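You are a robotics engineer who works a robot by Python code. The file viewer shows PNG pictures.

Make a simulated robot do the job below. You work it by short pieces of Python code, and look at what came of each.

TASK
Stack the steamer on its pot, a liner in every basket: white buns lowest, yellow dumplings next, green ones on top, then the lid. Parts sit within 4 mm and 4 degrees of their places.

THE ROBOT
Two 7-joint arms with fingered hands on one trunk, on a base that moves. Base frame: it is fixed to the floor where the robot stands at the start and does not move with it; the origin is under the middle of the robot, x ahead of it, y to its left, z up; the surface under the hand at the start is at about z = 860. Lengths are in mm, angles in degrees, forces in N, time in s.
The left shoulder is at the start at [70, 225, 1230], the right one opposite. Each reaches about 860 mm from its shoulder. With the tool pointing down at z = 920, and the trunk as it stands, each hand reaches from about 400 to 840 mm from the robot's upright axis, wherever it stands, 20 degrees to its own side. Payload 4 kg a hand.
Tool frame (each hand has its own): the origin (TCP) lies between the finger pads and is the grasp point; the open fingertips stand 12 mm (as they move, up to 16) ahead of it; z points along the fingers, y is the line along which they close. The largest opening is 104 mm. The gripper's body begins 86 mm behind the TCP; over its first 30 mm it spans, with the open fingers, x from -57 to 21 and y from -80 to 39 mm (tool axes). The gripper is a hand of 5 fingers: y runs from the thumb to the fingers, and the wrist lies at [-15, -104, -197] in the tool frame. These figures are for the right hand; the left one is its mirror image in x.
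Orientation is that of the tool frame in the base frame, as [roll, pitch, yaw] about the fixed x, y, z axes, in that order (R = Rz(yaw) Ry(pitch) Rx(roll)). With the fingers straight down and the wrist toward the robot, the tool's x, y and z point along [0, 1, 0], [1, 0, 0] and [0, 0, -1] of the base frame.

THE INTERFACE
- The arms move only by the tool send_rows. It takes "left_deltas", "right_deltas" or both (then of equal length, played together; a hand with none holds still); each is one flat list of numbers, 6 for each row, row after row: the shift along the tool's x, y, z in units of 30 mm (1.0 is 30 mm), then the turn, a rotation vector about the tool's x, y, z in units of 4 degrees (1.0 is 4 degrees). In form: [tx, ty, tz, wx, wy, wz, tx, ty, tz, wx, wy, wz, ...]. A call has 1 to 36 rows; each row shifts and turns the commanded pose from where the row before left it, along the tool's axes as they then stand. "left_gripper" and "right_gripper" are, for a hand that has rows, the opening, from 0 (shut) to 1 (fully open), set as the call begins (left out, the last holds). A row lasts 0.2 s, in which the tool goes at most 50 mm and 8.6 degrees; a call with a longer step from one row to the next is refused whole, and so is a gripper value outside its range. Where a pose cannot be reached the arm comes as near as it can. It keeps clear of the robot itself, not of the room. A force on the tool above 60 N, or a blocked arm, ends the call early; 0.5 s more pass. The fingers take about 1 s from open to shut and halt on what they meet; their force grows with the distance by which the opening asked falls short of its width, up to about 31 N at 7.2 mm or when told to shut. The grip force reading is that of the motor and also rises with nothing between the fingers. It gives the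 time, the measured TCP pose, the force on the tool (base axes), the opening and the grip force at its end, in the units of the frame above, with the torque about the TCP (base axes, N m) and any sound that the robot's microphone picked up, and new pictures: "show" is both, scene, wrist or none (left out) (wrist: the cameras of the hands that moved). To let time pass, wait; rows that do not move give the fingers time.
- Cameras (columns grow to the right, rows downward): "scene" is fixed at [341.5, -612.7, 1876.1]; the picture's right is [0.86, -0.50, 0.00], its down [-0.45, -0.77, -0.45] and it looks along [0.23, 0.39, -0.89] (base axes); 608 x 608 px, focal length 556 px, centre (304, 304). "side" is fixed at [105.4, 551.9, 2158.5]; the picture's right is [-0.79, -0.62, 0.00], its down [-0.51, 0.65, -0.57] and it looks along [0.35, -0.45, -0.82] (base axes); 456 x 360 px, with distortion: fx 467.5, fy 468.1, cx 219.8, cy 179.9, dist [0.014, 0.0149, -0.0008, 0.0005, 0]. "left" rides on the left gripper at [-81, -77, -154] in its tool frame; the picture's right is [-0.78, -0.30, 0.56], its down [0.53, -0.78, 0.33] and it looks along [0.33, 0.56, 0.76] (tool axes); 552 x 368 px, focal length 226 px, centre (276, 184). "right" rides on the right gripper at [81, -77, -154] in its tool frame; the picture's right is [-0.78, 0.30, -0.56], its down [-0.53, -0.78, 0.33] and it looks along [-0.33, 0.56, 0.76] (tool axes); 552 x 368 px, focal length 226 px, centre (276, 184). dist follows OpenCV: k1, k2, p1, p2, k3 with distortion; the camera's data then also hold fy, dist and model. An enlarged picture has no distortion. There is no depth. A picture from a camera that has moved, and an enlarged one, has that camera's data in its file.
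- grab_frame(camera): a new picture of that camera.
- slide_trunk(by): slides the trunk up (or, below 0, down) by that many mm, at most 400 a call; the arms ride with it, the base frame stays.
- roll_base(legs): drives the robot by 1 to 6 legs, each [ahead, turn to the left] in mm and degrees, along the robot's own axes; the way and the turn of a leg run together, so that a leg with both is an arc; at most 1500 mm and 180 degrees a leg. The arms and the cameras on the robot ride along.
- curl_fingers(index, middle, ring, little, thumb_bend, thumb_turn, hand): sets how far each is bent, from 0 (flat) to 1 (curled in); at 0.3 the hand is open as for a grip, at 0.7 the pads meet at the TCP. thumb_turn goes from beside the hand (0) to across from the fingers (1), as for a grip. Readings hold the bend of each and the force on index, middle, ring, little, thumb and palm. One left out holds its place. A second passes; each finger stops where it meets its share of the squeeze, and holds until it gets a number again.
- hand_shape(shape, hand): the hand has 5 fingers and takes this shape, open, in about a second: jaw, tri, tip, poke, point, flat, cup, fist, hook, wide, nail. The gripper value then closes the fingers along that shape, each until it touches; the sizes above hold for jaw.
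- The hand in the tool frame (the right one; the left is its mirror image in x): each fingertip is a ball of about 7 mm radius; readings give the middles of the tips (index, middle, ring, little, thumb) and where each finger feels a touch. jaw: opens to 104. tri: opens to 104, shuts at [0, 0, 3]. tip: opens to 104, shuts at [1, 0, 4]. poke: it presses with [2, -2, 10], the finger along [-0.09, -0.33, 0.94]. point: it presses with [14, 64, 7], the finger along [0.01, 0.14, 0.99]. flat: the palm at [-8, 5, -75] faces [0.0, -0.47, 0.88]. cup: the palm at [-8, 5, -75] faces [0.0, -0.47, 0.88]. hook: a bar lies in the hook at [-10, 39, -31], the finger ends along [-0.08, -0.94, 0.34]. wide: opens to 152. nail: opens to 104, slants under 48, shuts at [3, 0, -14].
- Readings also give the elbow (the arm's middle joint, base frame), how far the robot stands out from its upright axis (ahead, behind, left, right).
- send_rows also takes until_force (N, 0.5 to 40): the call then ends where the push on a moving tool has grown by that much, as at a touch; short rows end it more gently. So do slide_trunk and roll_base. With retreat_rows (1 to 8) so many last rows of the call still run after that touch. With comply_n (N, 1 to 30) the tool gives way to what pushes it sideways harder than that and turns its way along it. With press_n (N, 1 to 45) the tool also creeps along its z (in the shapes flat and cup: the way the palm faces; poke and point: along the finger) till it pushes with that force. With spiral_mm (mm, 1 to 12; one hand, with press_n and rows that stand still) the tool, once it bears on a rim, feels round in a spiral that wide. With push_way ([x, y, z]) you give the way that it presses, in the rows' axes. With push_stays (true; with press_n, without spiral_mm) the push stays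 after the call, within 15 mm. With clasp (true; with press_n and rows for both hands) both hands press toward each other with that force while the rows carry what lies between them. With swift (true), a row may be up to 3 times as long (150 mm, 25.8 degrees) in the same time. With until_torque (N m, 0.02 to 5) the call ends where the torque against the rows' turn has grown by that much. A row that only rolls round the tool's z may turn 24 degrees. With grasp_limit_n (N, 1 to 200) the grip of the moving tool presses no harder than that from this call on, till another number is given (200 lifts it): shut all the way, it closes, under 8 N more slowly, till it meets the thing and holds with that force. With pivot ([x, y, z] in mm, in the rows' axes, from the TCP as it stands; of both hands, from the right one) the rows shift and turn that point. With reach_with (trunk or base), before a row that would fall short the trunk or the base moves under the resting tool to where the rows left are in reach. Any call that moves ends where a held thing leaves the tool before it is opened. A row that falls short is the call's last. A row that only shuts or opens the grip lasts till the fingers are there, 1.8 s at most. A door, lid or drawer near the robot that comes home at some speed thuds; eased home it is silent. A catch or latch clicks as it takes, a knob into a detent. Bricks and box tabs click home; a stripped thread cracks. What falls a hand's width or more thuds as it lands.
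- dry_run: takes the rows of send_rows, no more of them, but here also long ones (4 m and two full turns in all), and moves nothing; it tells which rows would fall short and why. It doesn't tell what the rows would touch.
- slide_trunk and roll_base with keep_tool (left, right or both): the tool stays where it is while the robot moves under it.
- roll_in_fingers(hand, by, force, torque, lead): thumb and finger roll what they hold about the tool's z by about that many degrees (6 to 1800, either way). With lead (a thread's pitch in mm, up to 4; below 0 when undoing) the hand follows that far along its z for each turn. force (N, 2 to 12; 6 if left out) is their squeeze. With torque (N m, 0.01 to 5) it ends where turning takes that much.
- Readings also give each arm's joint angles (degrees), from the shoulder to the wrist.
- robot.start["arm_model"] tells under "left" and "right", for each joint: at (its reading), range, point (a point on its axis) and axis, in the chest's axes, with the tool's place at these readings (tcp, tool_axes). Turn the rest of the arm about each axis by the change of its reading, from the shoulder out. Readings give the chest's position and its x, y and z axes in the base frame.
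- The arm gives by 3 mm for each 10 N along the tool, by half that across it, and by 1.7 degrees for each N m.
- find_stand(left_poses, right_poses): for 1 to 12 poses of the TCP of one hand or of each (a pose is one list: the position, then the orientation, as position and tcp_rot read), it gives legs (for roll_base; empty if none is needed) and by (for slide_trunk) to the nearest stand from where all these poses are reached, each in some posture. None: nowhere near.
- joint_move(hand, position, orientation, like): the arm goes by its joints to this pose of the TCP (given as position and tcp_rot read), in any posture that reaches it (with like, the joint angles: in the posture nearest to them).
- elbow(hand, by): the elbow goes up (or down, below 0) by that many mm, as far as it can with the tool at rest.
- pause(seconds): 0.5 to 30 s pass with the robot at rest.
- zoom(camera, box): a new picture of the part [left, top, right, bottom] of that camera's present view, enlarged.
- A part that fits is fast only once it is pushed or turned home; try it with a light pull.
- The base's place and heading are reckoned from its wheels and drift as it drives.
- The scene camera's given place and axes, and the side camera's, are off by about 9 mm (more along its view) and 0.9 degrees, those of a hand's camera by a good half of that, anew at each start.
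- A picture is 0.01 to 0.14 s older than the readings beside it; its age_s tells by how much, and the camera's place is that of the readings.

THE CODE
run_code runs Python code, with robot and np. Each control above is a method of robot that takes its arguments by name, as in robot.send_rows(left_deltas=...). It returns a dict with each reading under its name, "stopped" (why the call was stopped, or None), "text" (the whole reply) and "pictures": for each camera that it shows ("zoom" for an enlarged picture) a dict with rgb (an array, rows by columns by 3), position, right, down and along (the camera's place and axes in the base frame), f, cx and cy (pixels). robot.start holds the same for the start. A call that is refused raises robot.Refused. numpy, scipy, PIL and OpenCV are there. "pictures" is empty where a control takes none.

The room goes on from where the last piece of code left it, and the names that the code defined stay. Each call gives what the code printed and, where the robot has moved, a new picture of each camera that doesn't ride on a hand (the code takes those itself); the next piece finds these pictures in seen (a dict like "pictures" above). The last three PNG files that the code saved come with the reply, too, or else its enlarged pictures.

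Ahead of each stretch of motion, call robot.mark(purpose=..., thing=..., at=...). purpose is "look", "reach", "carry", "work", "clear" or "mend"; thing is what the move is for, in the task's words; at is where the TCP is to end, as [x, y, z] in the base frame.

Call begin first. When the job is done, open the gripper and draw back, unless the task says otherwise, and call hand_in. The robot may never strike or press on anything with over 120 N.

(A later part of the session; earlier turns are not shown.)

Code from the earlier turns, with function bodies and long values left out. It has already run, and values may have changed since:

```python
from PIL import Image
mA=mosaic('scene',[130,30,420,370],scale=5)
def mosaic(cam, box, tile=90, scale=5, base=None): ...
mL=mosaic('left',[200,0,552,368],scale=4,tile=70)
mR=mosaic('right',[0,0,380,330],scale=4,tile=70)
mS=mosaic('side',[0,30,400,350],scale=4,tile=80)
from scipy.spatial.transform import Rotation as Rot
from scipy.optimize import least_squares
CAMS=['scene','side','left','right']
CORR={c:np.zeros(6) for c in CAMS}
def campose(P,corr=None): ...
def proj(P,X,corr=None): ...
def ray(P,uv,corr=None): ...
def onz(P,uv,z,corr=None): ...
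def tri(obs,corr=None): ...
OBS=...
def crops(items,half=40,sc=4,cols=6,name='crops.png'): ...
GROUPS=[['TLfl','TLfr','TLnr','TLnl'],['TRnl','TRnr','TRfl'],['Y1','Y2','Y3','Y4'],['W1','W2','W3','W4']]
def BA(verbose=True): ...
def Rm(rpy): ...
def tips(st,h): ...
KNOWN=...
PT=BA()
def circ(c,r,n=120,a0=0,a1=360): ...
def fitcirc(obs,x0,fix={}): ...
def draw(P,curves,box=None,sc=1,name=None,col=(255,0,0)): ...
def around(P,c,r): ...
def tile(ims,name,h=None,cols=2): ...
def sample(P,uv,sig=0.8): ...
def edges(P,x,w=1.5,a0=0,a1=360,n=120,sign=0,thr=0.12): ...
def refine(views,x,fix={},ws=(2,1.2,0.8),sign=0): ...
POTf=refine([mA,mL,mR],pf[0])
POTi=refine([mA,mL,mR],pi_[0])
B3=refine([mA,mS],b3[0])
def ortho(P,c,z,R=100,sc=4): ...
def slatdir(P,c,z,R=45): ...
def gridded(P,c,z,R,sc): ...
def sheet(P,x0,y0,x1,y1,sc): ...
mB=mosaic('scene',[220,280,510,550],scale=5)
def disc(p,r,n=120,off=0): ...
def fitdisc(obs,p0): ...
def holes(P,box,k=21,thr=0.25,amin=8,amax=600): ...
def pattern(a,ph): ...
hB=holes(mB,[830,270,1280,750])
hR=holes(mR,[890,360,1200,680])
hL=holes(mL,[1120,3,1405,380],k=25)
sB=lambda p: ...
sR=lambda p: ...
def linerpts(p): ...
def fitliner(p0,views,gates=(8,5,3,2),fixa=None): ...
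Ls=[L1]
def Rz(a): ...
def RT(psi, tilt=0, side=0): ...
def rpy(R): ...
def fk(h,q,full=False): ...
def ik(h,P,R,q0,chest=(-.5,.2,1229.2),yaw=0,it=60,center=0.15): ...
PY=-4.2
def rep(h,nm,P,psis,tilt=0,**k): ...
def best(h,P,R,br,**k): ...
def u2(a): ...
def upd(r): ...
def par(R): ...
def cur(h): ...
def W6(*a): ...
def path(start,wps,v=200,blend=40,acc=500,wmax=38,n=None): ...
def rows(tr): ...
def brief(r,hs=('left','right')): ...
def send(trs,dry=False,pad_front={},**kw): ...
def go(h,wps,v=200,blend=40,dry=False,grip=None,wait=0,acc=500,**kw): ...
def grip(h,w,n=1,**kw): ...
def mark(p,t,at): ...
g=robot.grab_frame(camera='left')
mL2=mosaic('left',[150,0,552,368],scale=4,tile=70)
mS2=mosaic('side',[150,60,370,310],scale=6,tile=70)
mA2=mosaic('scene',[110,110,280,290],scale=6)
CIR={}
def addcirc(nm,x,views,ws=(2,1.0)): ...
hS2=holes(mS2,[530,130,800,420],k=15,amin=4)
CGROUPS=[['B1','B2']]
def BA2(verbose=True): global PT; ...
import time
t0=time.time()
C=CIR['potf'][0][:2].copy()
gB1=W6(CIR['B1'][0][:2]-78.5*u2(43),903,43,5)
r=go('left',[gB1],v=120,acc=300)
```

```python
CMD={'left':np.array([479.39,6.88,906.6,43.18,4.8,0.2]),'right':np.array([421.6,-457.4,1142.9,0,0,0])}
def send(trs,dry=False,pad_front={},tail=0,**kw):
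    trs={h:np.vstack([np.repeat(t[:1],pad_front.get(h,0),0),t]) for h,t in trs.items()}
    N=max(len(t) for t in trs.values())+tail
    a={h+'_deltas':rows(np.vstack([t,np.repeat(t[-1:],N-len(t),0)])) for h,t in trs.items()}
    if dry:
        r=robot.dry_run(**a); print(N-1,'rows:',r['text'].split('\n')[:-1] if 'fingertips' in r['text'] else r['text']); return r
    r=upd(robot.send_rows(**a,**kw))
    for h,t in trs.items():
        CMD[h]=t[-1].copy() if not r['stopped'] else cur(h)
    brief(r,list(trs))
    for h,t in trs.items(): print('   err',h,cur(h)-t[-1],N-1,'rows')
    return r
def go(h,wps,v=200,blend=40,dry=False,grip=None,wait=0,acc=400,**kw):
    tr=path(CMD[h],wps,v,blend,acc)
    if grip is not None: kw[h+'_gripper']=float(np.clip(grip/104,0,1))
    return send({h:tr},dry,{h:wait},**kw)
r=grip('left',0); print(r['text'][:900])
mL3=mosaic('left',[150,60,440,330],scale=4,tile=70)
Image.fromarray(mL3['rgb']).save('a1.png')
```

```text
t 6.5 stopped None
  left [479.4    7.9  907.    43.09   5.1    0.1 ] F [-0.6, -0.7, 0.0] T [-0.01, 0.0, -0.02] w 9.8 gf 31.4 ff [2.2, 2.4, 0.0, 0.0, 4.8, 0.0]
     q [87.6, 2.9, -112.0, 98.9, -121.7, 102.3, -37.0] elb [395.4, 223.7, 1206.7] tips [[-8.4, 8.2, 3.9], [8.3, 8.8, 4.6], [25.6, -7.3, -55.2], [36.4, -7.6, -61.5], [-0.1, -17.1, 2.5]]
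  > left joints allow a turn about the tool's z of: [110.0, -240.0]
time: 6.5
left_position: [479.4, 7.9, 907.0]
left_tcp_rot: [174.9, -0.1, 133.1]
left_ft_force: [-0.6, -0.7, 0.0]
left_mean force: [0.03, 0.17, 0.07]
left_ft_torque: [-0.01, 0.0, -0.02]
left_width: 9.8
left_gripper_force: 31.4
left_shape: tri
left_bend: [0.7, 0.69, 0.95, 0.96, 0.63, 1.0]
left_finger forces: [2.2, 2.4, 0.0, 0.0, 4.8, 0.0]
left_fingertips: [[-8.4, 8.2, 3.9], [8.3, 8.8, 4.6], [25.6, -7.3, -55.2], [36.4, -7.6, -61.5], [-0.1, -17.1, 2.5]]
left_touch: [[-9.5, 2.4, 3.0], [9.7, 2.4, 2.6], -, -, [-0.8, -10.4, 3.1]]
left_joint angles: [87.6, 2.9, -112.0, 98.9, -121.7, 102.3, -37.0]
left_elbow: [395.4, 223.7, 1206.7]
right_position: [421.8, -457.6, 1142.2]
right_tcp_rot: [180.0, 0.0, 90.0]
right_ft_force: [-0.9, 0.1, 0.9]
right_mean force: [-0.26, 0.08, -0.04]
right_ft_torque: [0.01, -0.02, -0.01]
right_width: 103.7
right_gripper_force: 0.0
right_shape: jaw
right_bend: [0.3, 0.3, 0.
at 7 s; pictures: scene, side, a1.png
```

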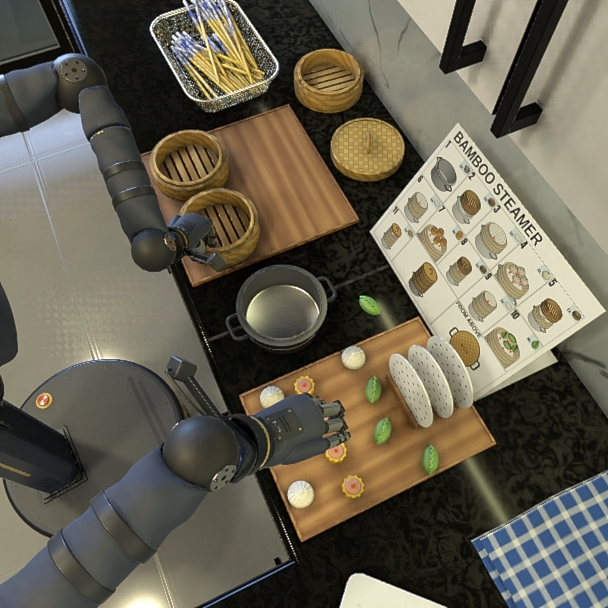

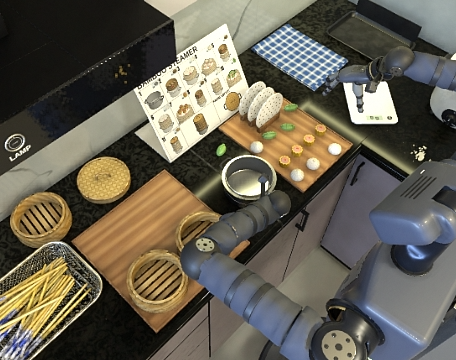

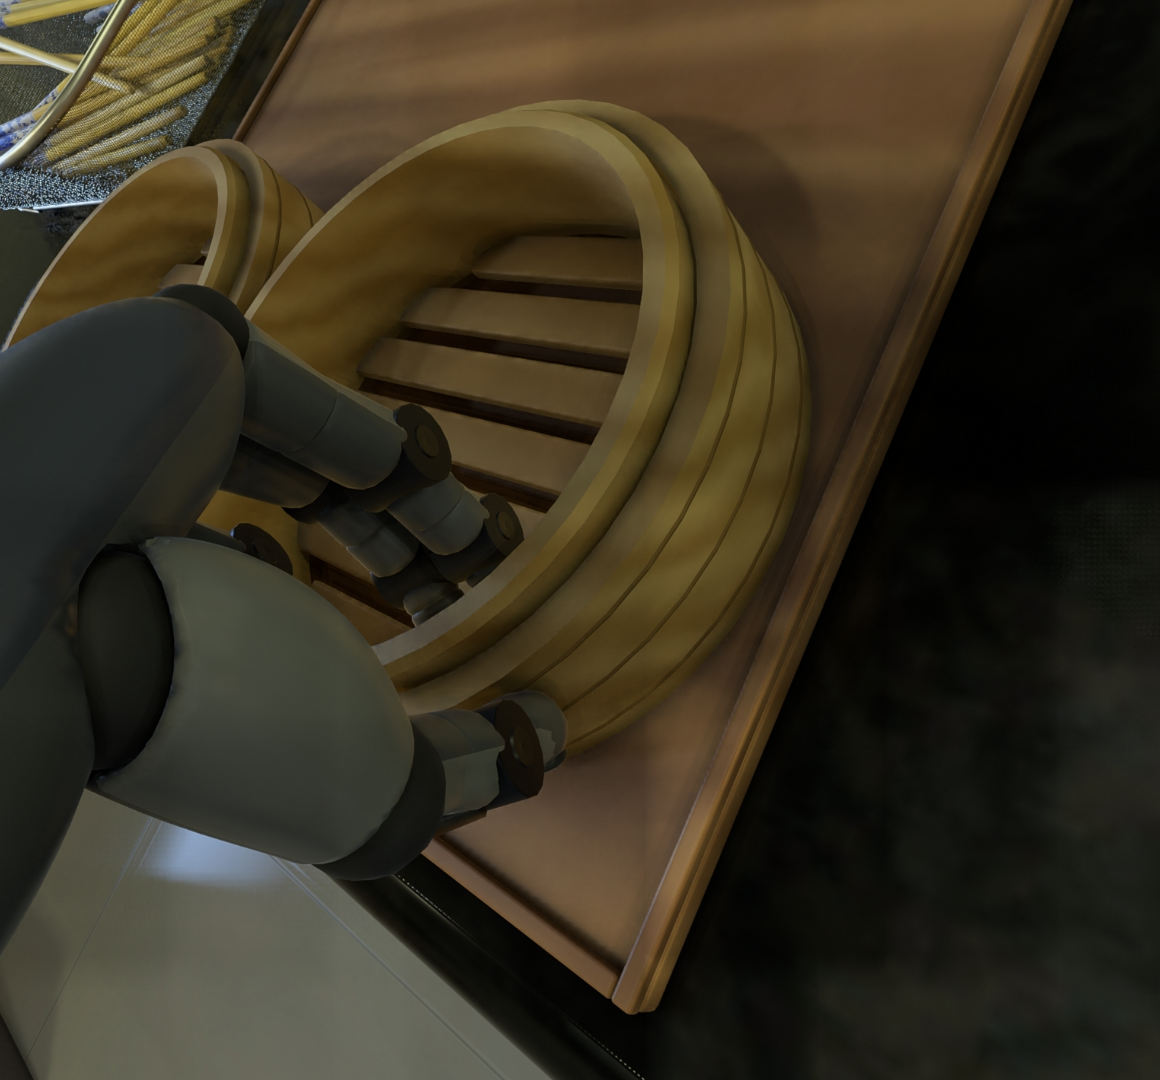

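```python
print(refine([(mL3,-150,60)],CIR['B1'][0]-[2,2,0,0],fix={2:922.5,3:71.16},ws=(3,1.5,1)))
r=upd(robot.pause(seconds=0.5)); brief(r,['left']); print(r['left_bend'],r['left_touch'])
```

```text
(array([535.41,  60.54, 922.5 ,  71.16]), np.float64(0.22), [120])
t 7.0 stopped None
  left [479.5   7.7 906.7  43.1   5.1   0. ] F [0.3, 0.0, 0.2] T [-0.02, 0.02, -0.05] w 6.4 gf 31.4 ff [14.5, 14.1, 0.2, 0.0, 28.8, 0.0]
     q [87.6, 2.9, -112.0, 98.9, -121.8, 102.3, -37.0] elb [395.4, 223.7, 1206.7] tips [[-6.8, 6.6, 4.1], [9.6, 8.3, 3.9], [25.3, -6.9, -59.7], [35.2, -8.1, -66.2], [1.5, -13.8, 1.6]]
[0.7, 0.7, 0.98, 1.0, 0.63, 1.0] [[-7.4, 2.9, 3.1], [8.9, 4.5, 3.4], None, None, [0.0, -11.0, 3.4]]
at 7 s; pictures: scene, side
```

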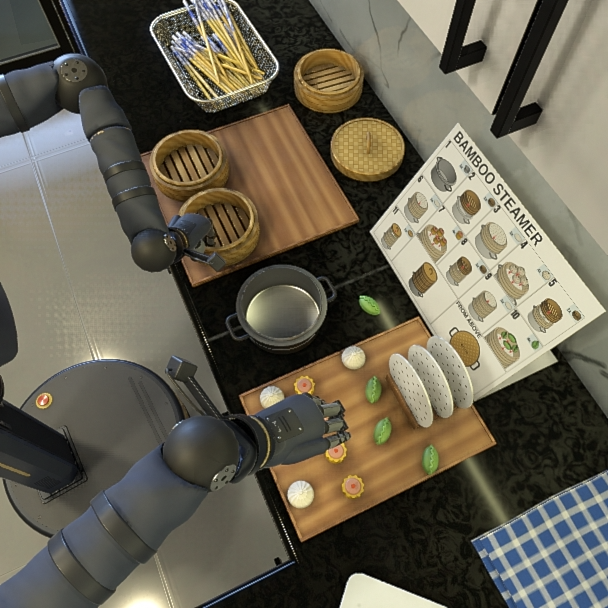

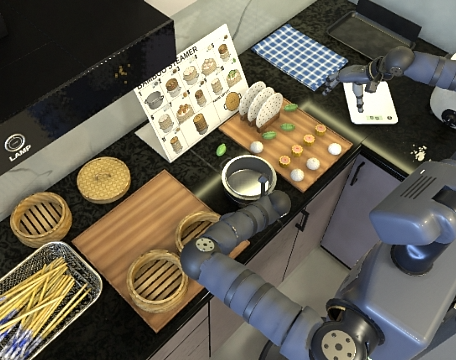

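```python
plB=W6(C-78.5*u2(-45.2),969.5,-45.2,5)
mark('carry','first basket',plB)
r=go('left',[CMD['left']+[0,0,60,0,0,0]],v=120,acc=300,tail=2)
print(r.get('left_mean force'))
mL4=mosaic('left',[150,60,440,330],scale=4,tile=70)
mA4=mosaic('scene',[130,130,290,290],scale=6)
def circ3(p,r,n=120,a0=0,a1=360,dz=0):
    # p: centre(3), tilt rotvec x,y (deg)
    R=Rot.from_rotvec(np.radians([p[3],p[4],0])).as_matrix(); th=np.radians(np.linspace(a0,a1,n))
    return np.array(p[:3])+np.stack([r*np.cos(th),r*np.sin(th),np.full(n,dz)],1)@R.T
def edges3(P,p,r,dz,w,a0=0,a1=360,n=120,thr=0.15):
    Cc=circ3(p,r,n,a0,a1,dz); q=proj(P,Cc)
    t=proj(P,circ3(p,r,n,a0+.1,a1+.1,dz))-q; t/=np.linalg.norm(t,axis=1)[:,None]; nr=np.stack([t[:,1],-t[:,0]],1)
    cam,_=campose(P); pxmm=P['f']/np.linalg.norm(Cc-cam,axis=1); out=[]
    for i in range(n):
        if not(5<q[i,0]<P['rgb'].shape[1]-5 and 5<q[i,1]<P['rgb'].shape[0]-5): continue
        W=w*pxmm[i]; s=np.arange(-W-1,W+1.01,0.25)
        v=np.mean([sample(P,q[i]+s[:,None]*nr[i]+k*t[i]) for k in(-2,-1,0,1,2)],0)
        gm=np.linalg.norm(v[4:]-v[:-4],axis=1); j=np.argmax(gm)
        if 0<j<len(gm)-1 and gm[j]>thr: out.append(q[i]+s[j+2]*nr[i])
    return np.array(out).reshape(-1,2)
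def fit3(views,p,ws=(2.5,1.5,1,.7),prior=None):
    p=np.array(p,float)
    for w in ws:
        obs=[(P,edges3(P,p,r,dz,w,a0,a1),r,dz) for P,r,dz,a0,a1 in views]
        def res(p):
            R=Rot.from_rotvec(np.radians([p[3],p[4],0])).as_matrix(); n=R[:,2]; out=[]
            for P,e,r,dz in obs:
                if not len(e): continue
                t,d=ray(P,e); c=p[:3]+dz*n; X=t+d*(((c-t)@n)/(d@n))[:,None]
                out.append((np.linalg.norm(X-c,axis=1)-r)*np.sqrt(np.abs(d@n)))
            if prior is not None: out.append((p-prior[0])/prior[1])
            return np.concatenate(out)
        s=least_squares(res,p,loss='soft_l1',f_scale=0.25); p=s.x
    print('fit3',p,[len(o[1]) for o in obs],'rms %.2f'%np.sqrt(np.mean(s.fun**2))); return p
p0=np.r_[535.4,60.5,982.5,0,0]
cv=[circ3(p0,71.16),circ3(p0,86,dz=-8)]
Image.fromarray(draw(mL4,cv)).save('a1.png');Image.fromarray(draw(mA4,cv)).save('a2.png')
```

```text
t 8.6 stopped None
  left [479.6    5.8  967.6   43.19   4.9    0.1 ] F [-0.3, -0.3, -0.6] T [-0.06, 0.09, -0.03] w 4.9 gf 31.0 ff [15.8, 15.4, 0.0, 0.1, 30.2, 0.1]
     q [96.4, 3.7, -109.1, 102.6, -113.4, 103.7, -38.0] elb [397.1, 225.5, 1256.3] tips [[-9.5, 6.8, 4.0], [7.4, 9.3, 4.4], [24.6, -5.1, -65.7], [37.5, -5.2, -69.6], [-0.4, -14.3, 2.7]]
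  > left joints allow a turn about the tool's z of: [110.0, -230.0]
   err left [ 0.21 -1.08  1.    0.01  0.1  -0.1 ] 7 rows
[-0.23, -0.32, -1.4]
at 9 s; pictures: scene, side, a1.png, a2.png
```

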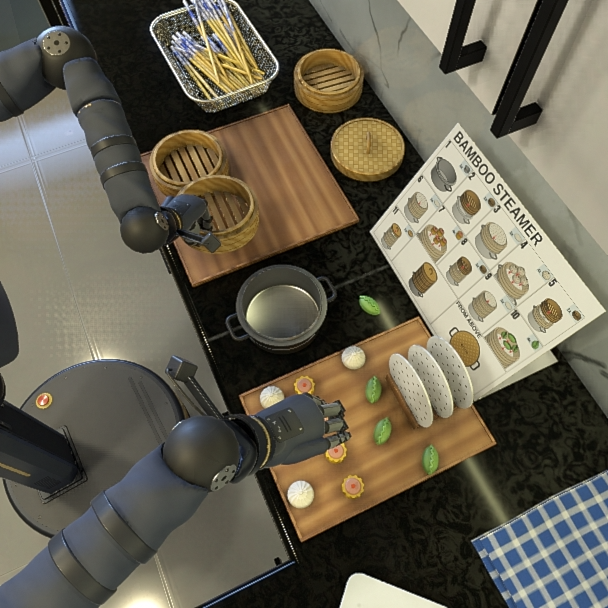

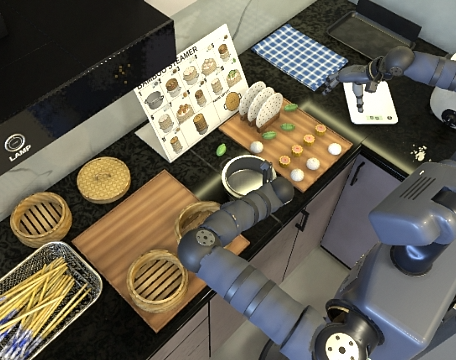

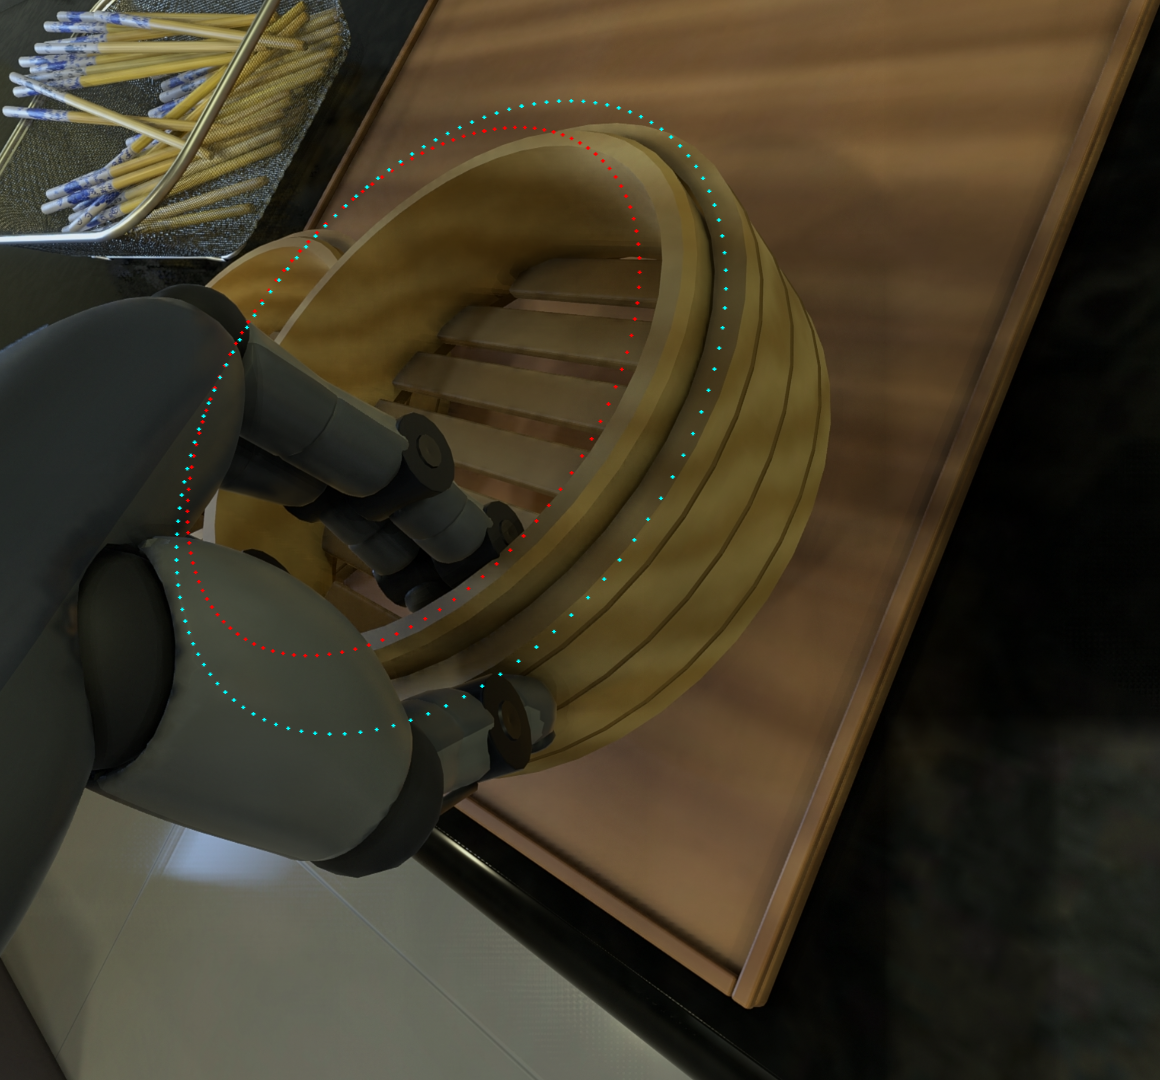

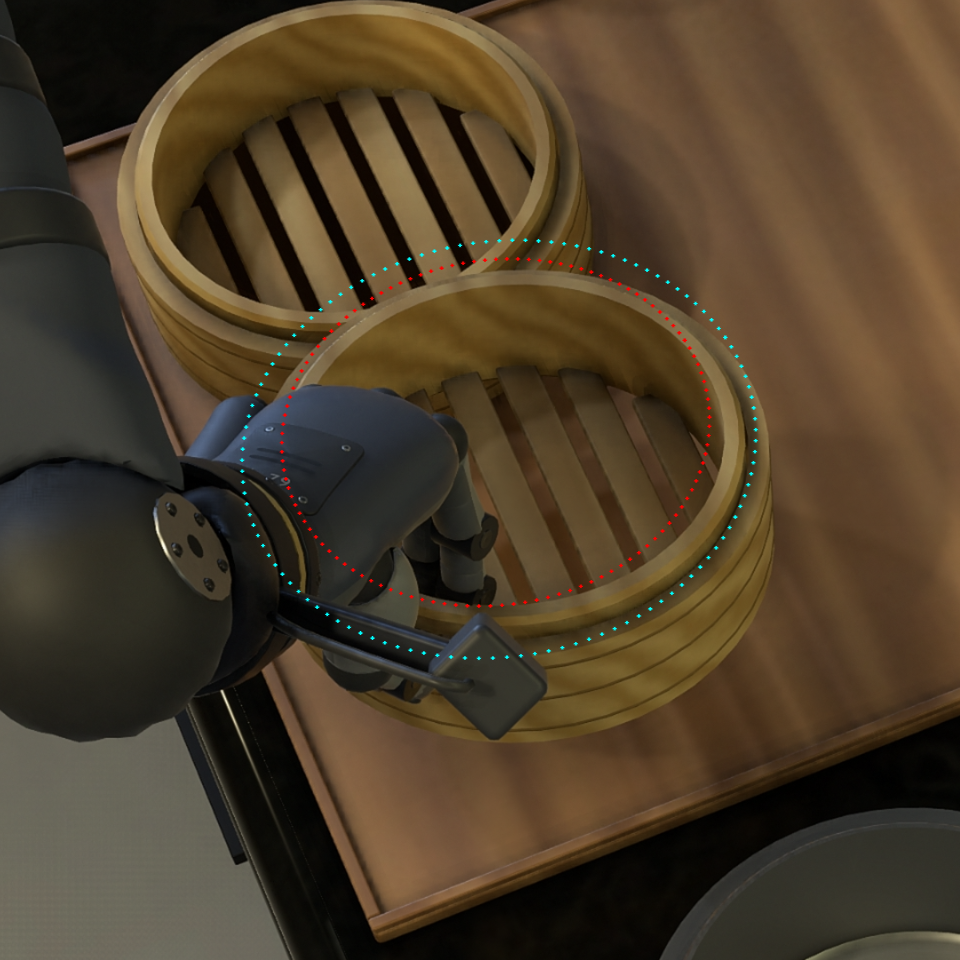

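```python
def fit3pts(obs,p):
    def res(p):
        R=Rot.from_rotvec(np.radians([p[3],p[4],0])).as_matrix(); n=R[:,2]; out=[]
        for P,e,r,dz in obs:
            t,d=ray(P,np.array(e,float)); c=p[:3]+dz*n; X=t+d*(((c-t)@n)/(d@n))[:,None]
            out.append((np.linalg.norm(X-c,axis=1)-r)*np.sqrt(np.abs(d@n)))
        return np.concatenate(out)
    s=least_squares(res,np.array(p,float)); print(s.x,s.fun); return s.x
p=fit3pts([(mL4,[(570,145),(661,250),(610,420),(530,527),(400,620),(350,265)],71.16,0),(mA4,[(520,284),(724,440),(500,607),(650,555),(360,340)],71.16,0)],p0)
pB=fit3([(mL4,71.16,0,-150,110),(mA4,71.16,0,-130,120)],p,ws=(1.5,1,.7))
def slat3(P,p,R=40,off=(0,0)):
    Rb=Rot.from_rotvec(np.radians([p[3],p[4],0])).as_matrix()
    g=np.arange(-R,R,0.25)+0.125; X,Y=np.meshgrid(g,g,indexing='ij'); m=np.hypot(X,Y)<R; X=X[m];Y=Y[m]
    im=sample(P,proj(P,p[:3]+np.c_[X+off[0],Y+off[1],np.full(len(X),-39)]@Rb.T)).sum(1)
    best=[]
    for a in np.arange(0,180,0.25):
        s=-np.sin(np.radians(a))*X+np.cos(np.radians(a))*Y
        idx=((s+R)*2).astype(int); n=np.bincount(idx); h=np.bincount(idx,im)/np.maximum(n,1)
        best.append((np.sum(np.diff(h)**2*np.minimum(n[1:],n[:-1])),a))
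    return max(best)[1]
ya=slat3(mA4,pB,28,(28,15)); print('slat',ya,slat3(mL4,pB,25,(25,25)))
def inhand(h,p,yaw):
    Rb=Rot.from_rotvec(np.radians([p[3],p[4],0])).as_matrix()@Rz(yaw); c=cur(h); Rh=RT(*c[3:])
    return Rh.T@(p[:3]-c[:3]),Rh.T@Rb
def handfor(ih,P,Rb):
    Rh=Rb@ih[1].T; return np.r_[np.array(P)-Rh@ih[0],par(Rh)]
ih=inhand('left',pB,ya); print(ih)
print(handfor(ih,[*C,930.8+54],Rz(PY)))
cv=[circ3(pB,71.16),circ3(pB,86,dz=-8),circ3(pB,86,dz=-54)]
Image.fromarray(draw(mL4,cv)).save('a1.png');Image.fromarray(draw(mA4,cv)).save('a2.png')
```

```text
[539.95  60.64 973.02  -4.34   3.27] [ 0.26  0.28 -0.06 -0.18 -0.5  -0.35  0.26  0.06  1.15 -0.66  0.25]
fit3 [538.95  58.5  976.    -3.7    4.58] [110, 120] rms 0.21
slat 82.25 82.25
(array([-2.2 , 79.77, -1.6 ]), array([[ 0.63,  0.78, -0.01],
       [ 0.76, -0.62,  0.19],
       [ 0.14, -0.12, -0.98]]))
[ 496.34 -130.93  968.31  -43.2    10.77   -0.34]
at 9 s; pictures: a1.png, a2.png
```

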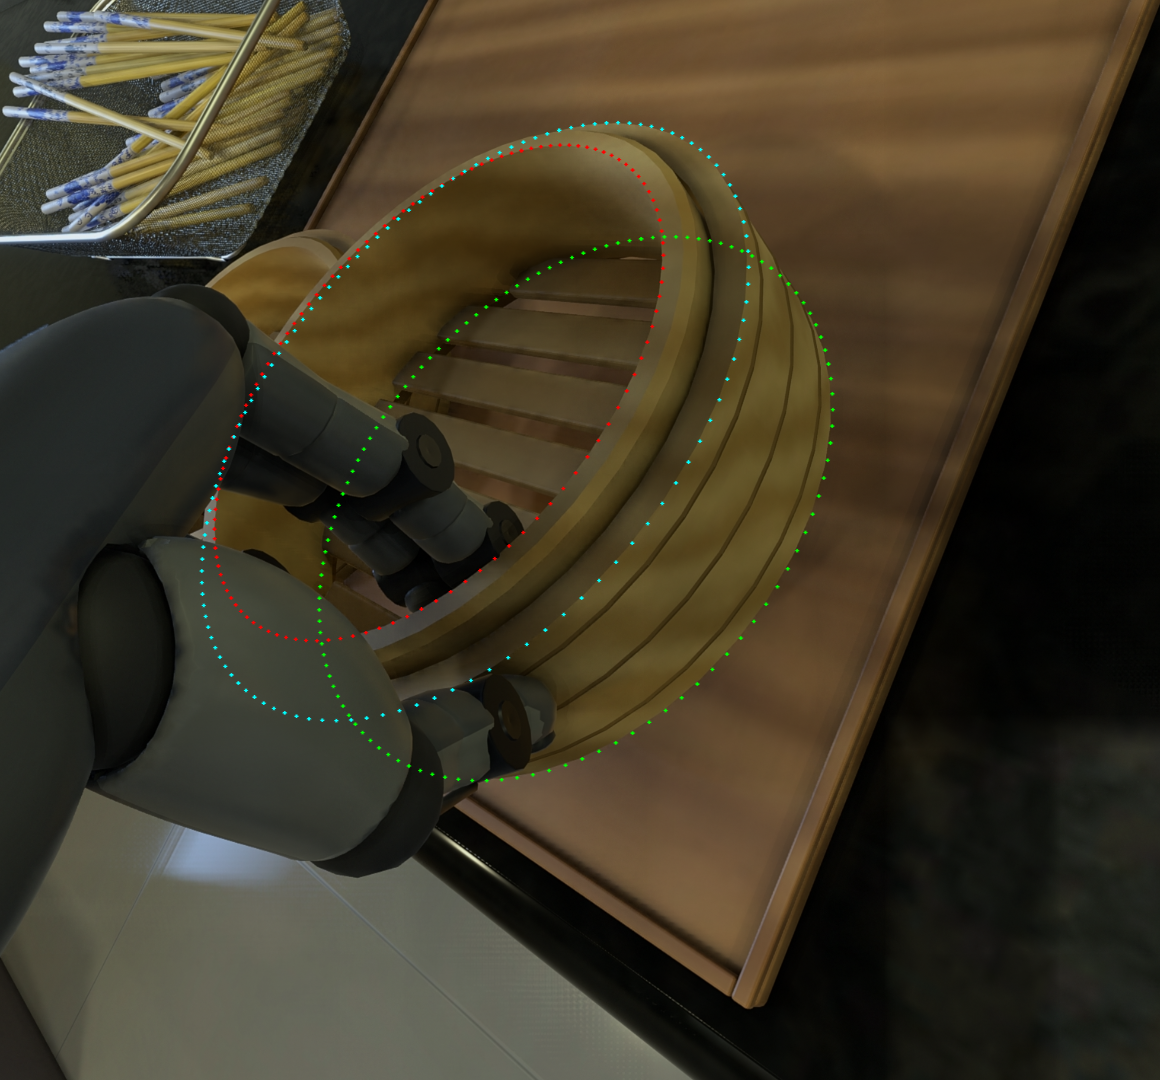

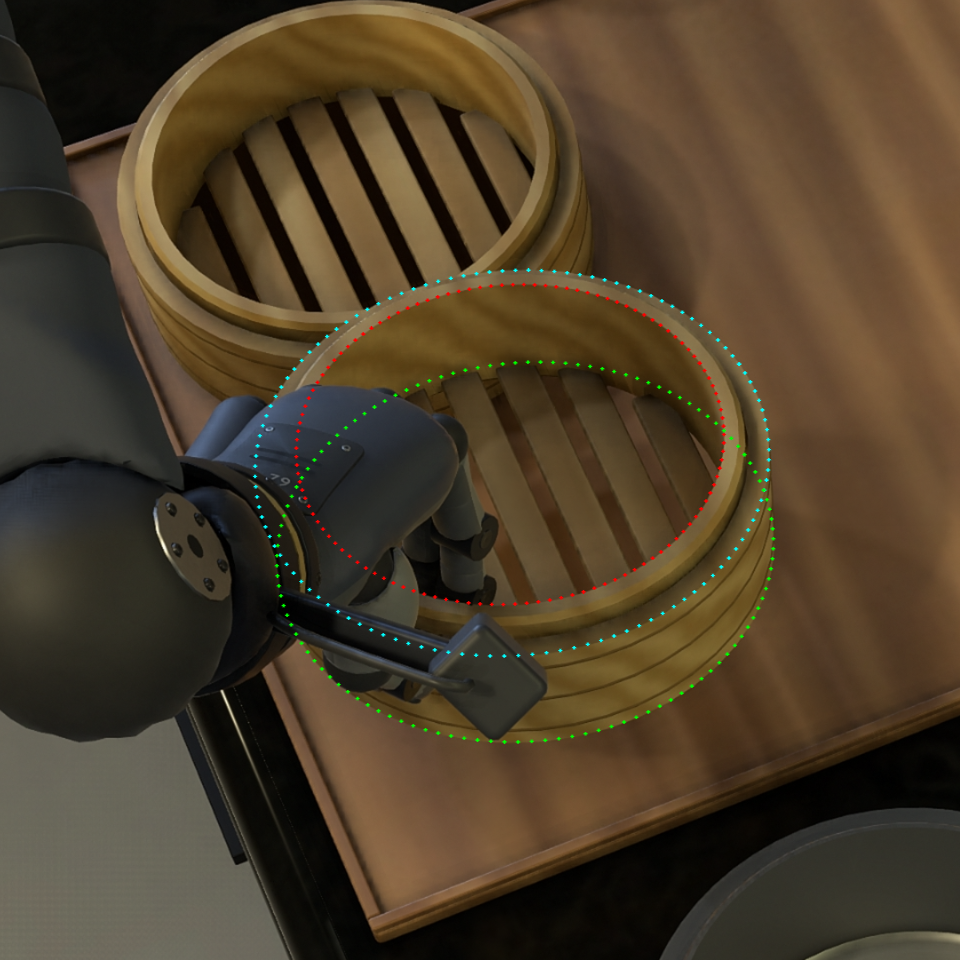

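```python
plB=handfor(ih,[*C,930.8+54],Rz(PY))
mark('carry','first basket',plB)
c=CMD['left']
w1=np.r_[c[:2]+[2,-15],1008,c[3]-10,plB[4],0]
w2=plB+[0,0,40,0,0,0]
r=go('left',[w1,w2,plB+[0,0,16,0,0,0]],v=[190,190,80],blend=[35,22,0],tail=2)
mL5=mosaic('left',[150,60,480,368],scale=4,tile=70)
mA5=mosaic('scene',[200,210,360,370],scale=6)
mS5=mosaic('side',[190,120,310,240],scale=6,tile=70)
def objpose(h,ih):
    c=cur(h);Rh=RT(*c[3:]);Rb=Rh@ih[1];n=Rb[:,2]; ax=np.cross([0,0,1],n); ax=ax/max(1e-9,np.linalg.norm(ax))*np.degrees(np.arccos(n[2]))
    return np.r_[c[:3]+Rh@ih[0],ax[:2]]
p=objpose('left',ih); print(p)
pB=fit3([(mL5,71.16,0,-240,20),(mA5,71.16,0,-180,100)],p,ws=(2.5,1.5,1,.7))
cv=[circ3(pB,71.16),circ3(pB,86,dz=-8),circ3(pB,86,dz=-54),circ(CIR['potf'][0],87.3)]
Image.fromarray(draw(mL5,cv)).save('a1.png');tile([draw(mA5,cv),draw(mS5,cv)],'a2.png')
```

```text
t 12.3 stopped None
  left [ 495.3  -130.6   983.6   -43.44   10.8    -0.31] F [0.1, -0.2, -1.3] T [0.1, 0.08, 0.0] w 4.1 gf 30.7 ff [16.8, 14.2, 0.0, 0.0, 30.3, 0.0]
     q [102.0, 9.2, -115.1, 104.9, -137.9, 42.8, -97.5] elb [394.2, 257.6, 1288.4] tips [[-9.5, 6.8, 4.0], [8.0, 7.9, 3.8], [25.0, -4.0, -64.8], [37.0, -5.6, -71.1], [-0.7, -13.4, 2.3]]
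  > left joints allow a turn about the tool's z of: [90.0, -140.0]
   err left [-1.04  0.33 -0.71 -0.24  0.03  0.03] 17 rows
[ 550.47 -185.86 1000.13    0.     -0.04]
fit3 [ 550.23 -182.64  999.58    0.28   -0.59] [69, 119] rms 0.29
at 12 s; pictures: scene, side, a1.png, a2.png
```

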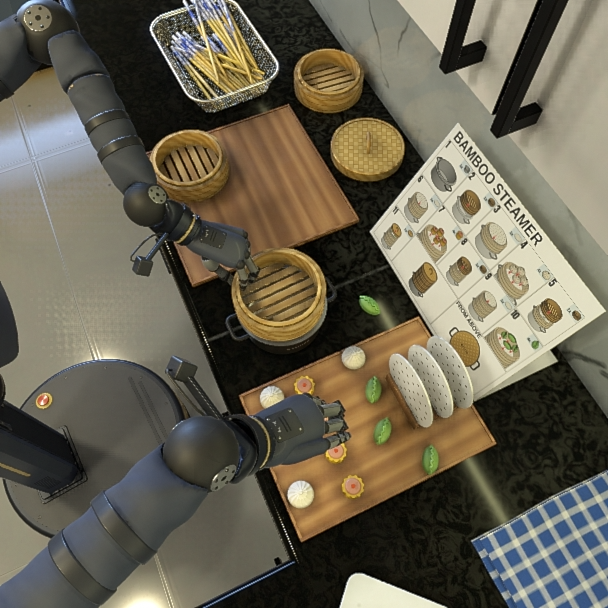

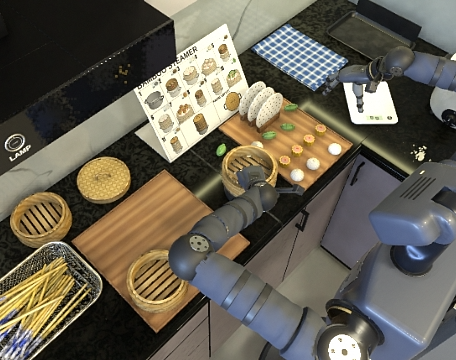

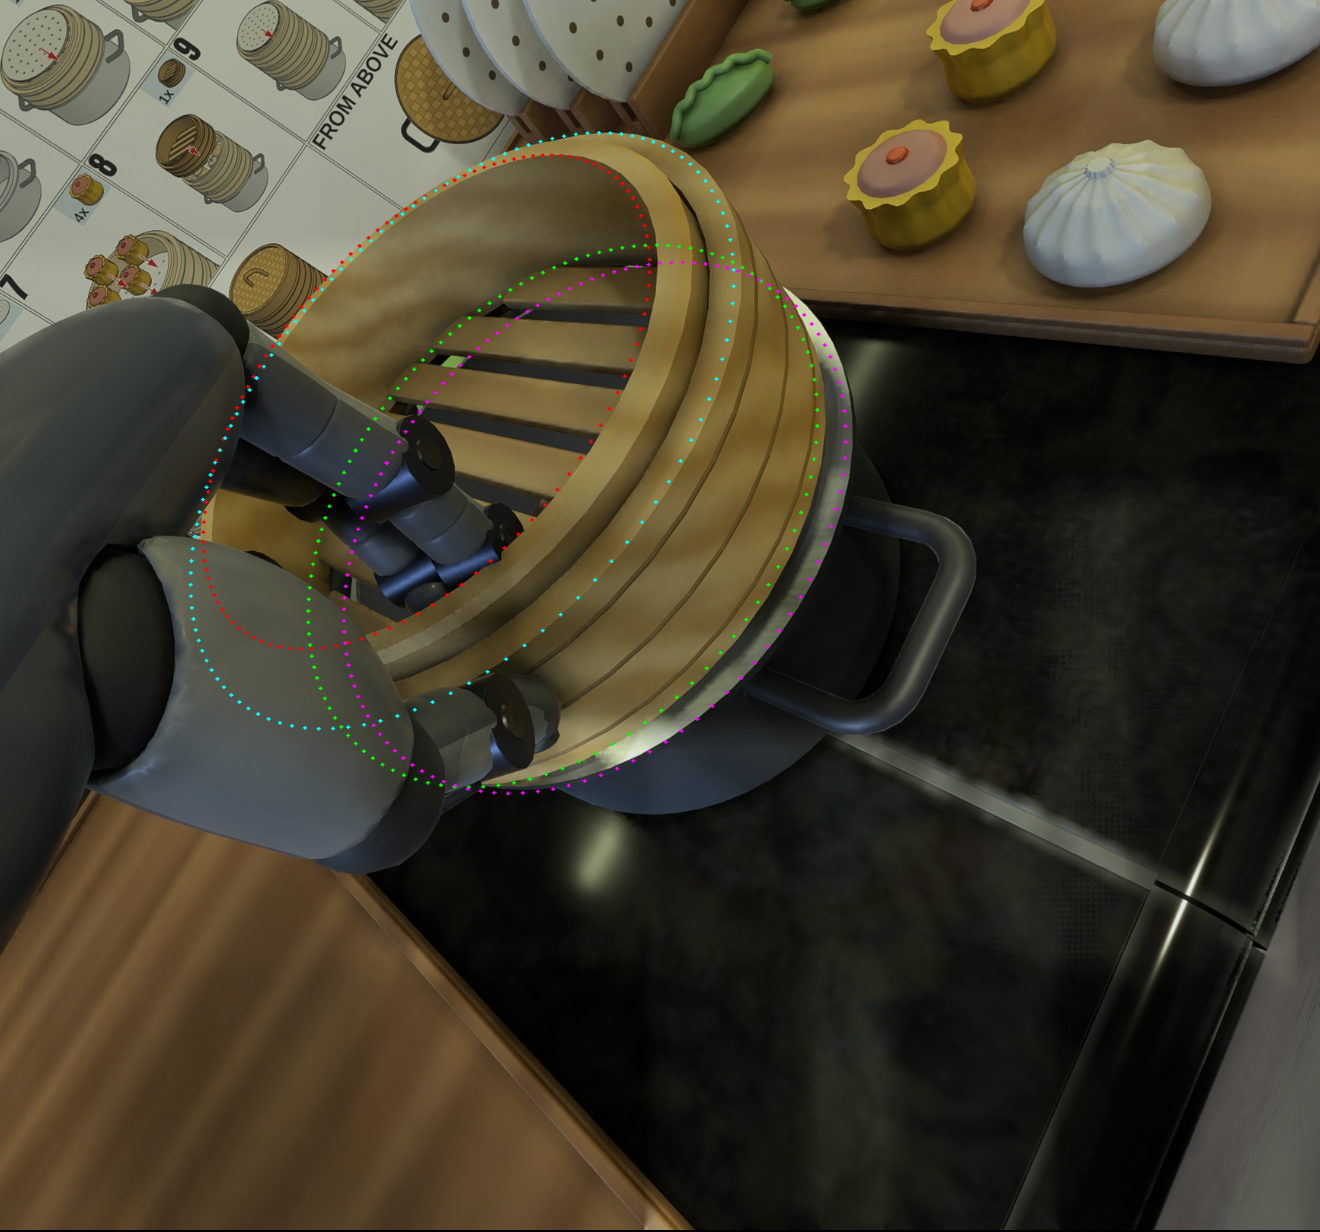

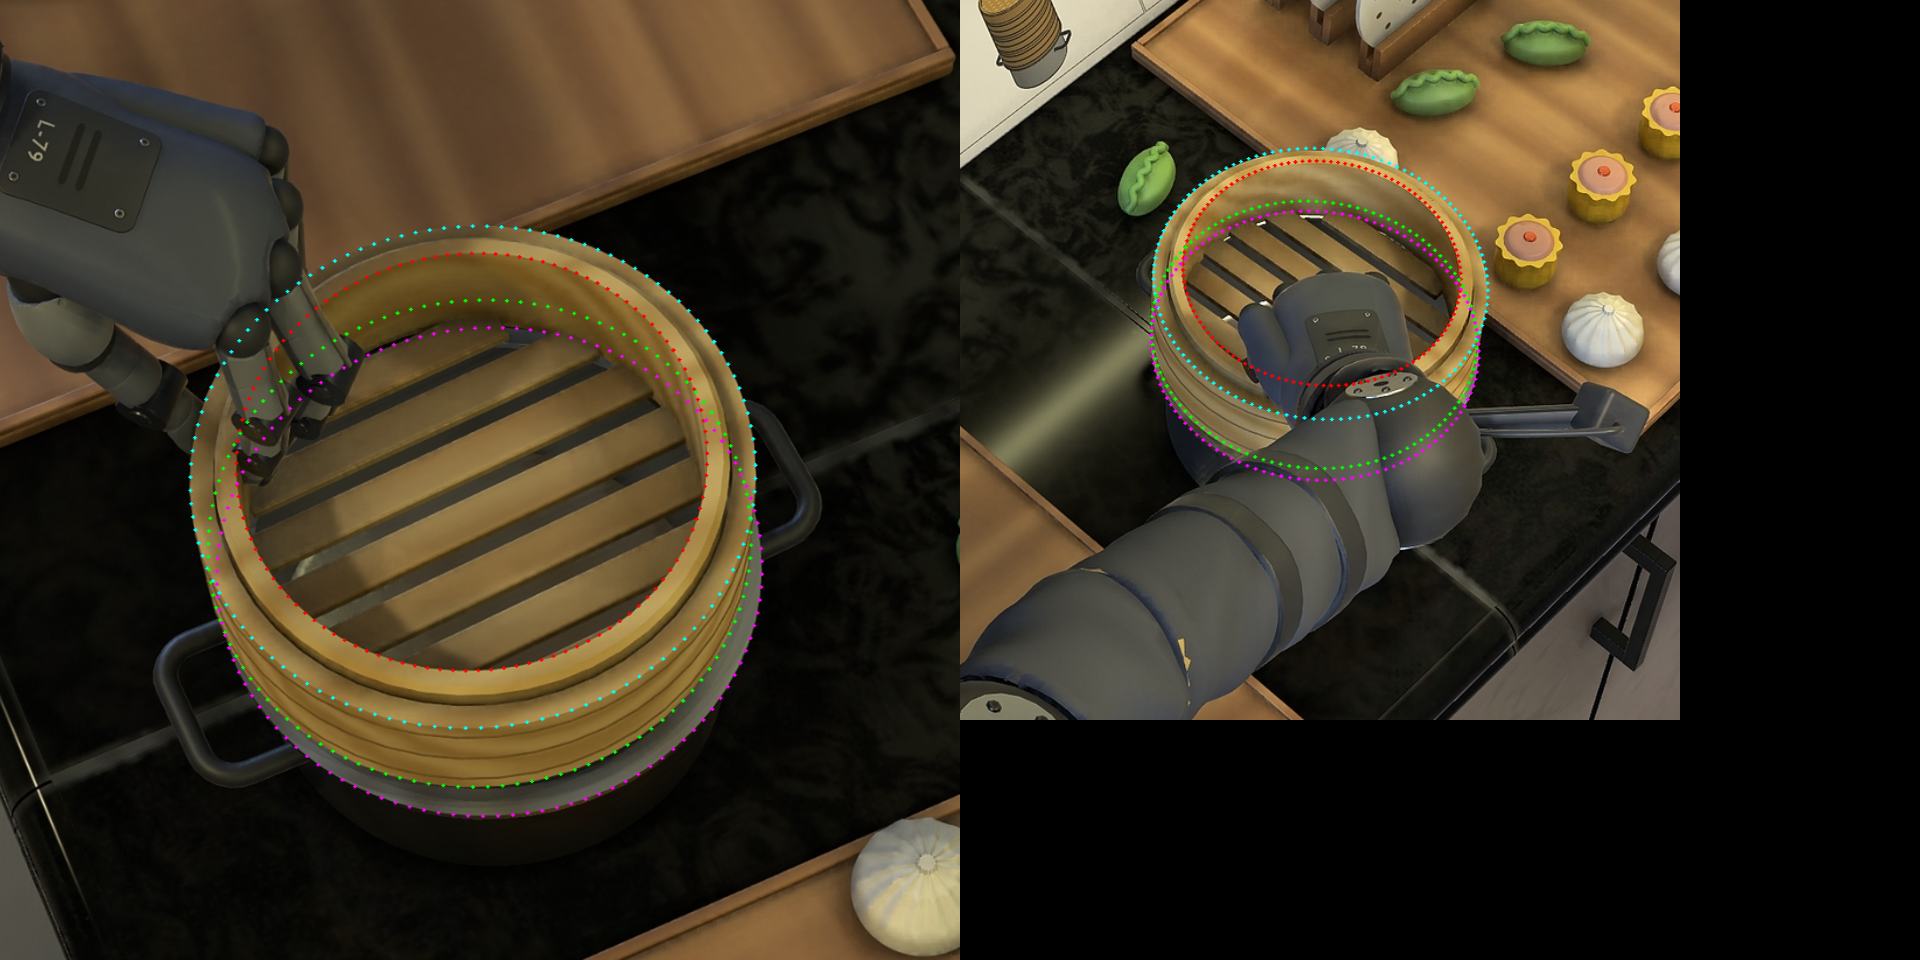

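```python
for n,uv in [('Y1',(897,155)),('W1',(1099,165)),('Y2',(981,3))]: print(n,proj(mL5,PT[n])-uv)
OBS['Y1'].append((mL5,(897,155)));OBS['W1'].append((mL5,(1099,165)))
h5=holes(mL5,[420,0,680,120],k=25,amin=15)
Ls=[fitliner(L[0],[(mB,hB),(mR,hR),(mL,hL),(mS2,hS2)],gates=(4,3,2)) for L in Ls]
for li,L in enumerate(Ls):
    print(L)
    X=linerpts(L[0])
    for i in range(37):
        d=np.linalg.norm(h5-proj(mL5,X[i]),axis=1)
        if d.min()<7:
            o=[]
            for P,h in [(mB,hB),(mR,hR),(mL,hL),(mS2,hS2)]:
                dd=np.linalg.norm(h-proj(P,X[i]),axis=1)
                if dd.min()<2.2: o.append((P,tuple(h[dd.argmin()])))
            print(li,i,proj(mL5,X[i])-h5[d.argmin()],len(o))
            if len(o)>=3: OBS['L%d_%d'%(li,i)]=o+[(mL5,tuple(h5[d.argmin()]))]
addcirc('potf',CIR['potf'][0],[(mL5,-200,-110)],ws=(1.5,1))
BA2(False)
```

```text
Y1 [-6.45  5.83]
W1 [-6.99  4.5 ]
Y2 [-4.86  4.87]
(array([ 659.55, -453.76,  938.59,   -5.86,    1.45,  120.02,   18.09]), [33, 33, 7, 33], np.float64(0.2084703190873335))
0 12 [-4.86  0.8 ] 3
0 13 [-4.83  2.61] 3
0 14 [-4.94  2.67] 4
0 28 [2.16 2.15] 0
0 29 [-4.99  2.32] 4
0 30 [-4.96  2.54] 4
0 31 [-5.04  2.44] 4
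(array([ 699.43, -457.83,  938.77,   -5.87,    1.37,  120.05,   18.1 ]), [33, 7, 10, 25], np.float64(0.34368493858674914))
1 30 [-5.04  2.23] 3
1 31 [-5.06  2.16] 3
1 32 [-5.22  1.5 ] 4
(array([ 739.3 , -461.83,  938.78,   -5.81,    1.44,  120.16,   18.11]), [30, 8, 12, 24], np.float64(0.3707264602608934))
2 5 [ 2.28 -4.27] 3
2 31 [-5.14  2.03] 3
2 32 [-5.1   1.99] 4
potf left [-1.07 -0.91] 54
scene [  6.33  -4.38 -13.35  -0.32   0.14   0.32] [1.52 1.12 1.36 0.06 0.08 0.09]
side [ 2.29 -0.47  0.69 -0.05  0.27 -0.81] [2.05 1.95 2.08 0.08 0.08 0.09]
left [ 2.96  2.63  2.66 -0.21 -0.21 -0.25] [0.56 0.49 0.63 0.08 0.07 0.09]
right [ 3.12  1.41  1.27 -0.12 -0.23 -0.2 ] [0.79 0.78 0.86 0.11 0.09 0.09]
potf [ 551.19 -185.96  930.61   87.35] [0.43 0.39 1.01 0.15]
poti [ 551.13 -185.94  938.56   75.11] [0.44 0.39 1.   0.14]
B1 [534.76  60.76 922.41  71.2 ] [0.51 0.55 1.09 0.14]
B2 [553.35 244.3  922.48  71.24] [0.74 0.8  1.1  0.14]
B3 [973.37 320.94 914.85  71.23] [1.18 1.41 1.32 0.15]
views [[ 0.06 -0.26  0.02  0.01  0.   -0.01]
 [ 0.27  0.05  0.02  0.    0.06  0.03]
 [ 0.03  0.02  0.01 -0.   -0.   -0.  ]
 [-0.33  0.22 -0.02 -0.01 -0.07 -0.02]] rms 0.5422745990951474
at 12 s; pictures: none, as the robot has not moved
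```

```python
def campose(P,corr=None):
    c=(corr or CORR)[P['cam']]
    if corr is None and 'dc' in P: c=c+P['dc']
    R=np.array([P['right'],P['down'],P['along']],float).T
    U,_,Vt=np.linalg.svd(R); R=U@Vt
    return np.array(P['position'],float)+R@c[:3], R@Rot.from_rotvec(np.radians(c[3:])).as_matrix()
def resect(P,pts=[],circs=[],sig=(.8,.8,.8,.15,.15,.15)):
    P['dc']=np.zeros(6)
    def res(d):
        P['dc']=d; r=[d/np.array(sig)]
        for X,uv in pts: r.append(proj(P,X)-uv)
        for x,e in circs: q=onz(P,e,x[2]); r.append((np.hypot(*(q[:,:2]-x[:2]).T)-x[3])/0.5)
        return np.concatenate(r)
    s=least_squares(res,np.zeros(6),loss='soft_l1'); P['dc']=s.x; print('resect',s.x,np.sqrt(np.mean(s.fun**2)))
resect(mL5,[(PT[n],uv) for n in OBS for P,uv in OBS[n] if P is mL5],[(CIR['potf'][0],e) for P,e in CIR['potf'][1] if P is mL5])
C=CIR['potf'][0][:2].copy()
pB=fit3([(mL5,71.2,0,-240,20),(mL5,85.8,-54,-200,-110),(mA5,71.2,0,-180,100),(mA5,86,-8,-60,100),(mS5,71.2,0,-150,100)],pB,ws=(1.5,1,.7))
pB1=fit3([(mL5,71.2,0,-240,20),(mL5,85.8,-54,-200,-110)],pB,ws=(1,.7))
pB2=fit3([(mA5,71.2,0,-180,100),(mS5,71.2,0,-150,100)],pB,ws=(1,.7))
ya=slat3(mA5,pB,35,(15,5));print(ya,C)
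cv=[circ3(pB,71.16),circ3(pB,86,dz=-8),circ3(pB,86,dz=-54),circ(CIR['potf'][0],87.3)]
Image.fromarray(draw(mL5,cv,[150,100,1000,850],sc=1.6)).save('a1.png')
ih=inhand('left',pB,ya-180 if ya>90 else ya); pl=handfor(ih,[*C,930.6+54],Rz(PY)); print(pl,cur('left'),CMD['left'])
```

```text
resect [-0.21  0.2  -0.06 -0.02 -0.09 -0.02] 1.1463262506507603
fit3 [ 549.96 -182.29  998.6     0.68   -0.21] [108, 95, 120, 113, 118] rms 0.25
fit3 [ 549.26 -182.27  999.02    0.78    0.  ] [108, 98] rms 0.14
fit3 [ 549.99 -182.21  998.61    0.57   -0.23] [119, 119] rms 0.10
177.5 [ 551.19 -185.96]
[ 498.03 -132.85  969.18  -45.02   11.12   -0.96] [ 495.3  -130.6   983.6   -43.44   10.8    -0.31] [ 496.34 -130.93  984.31  -43.2    10.77   -0.34]
at 12 s; pictures: a1.png
```

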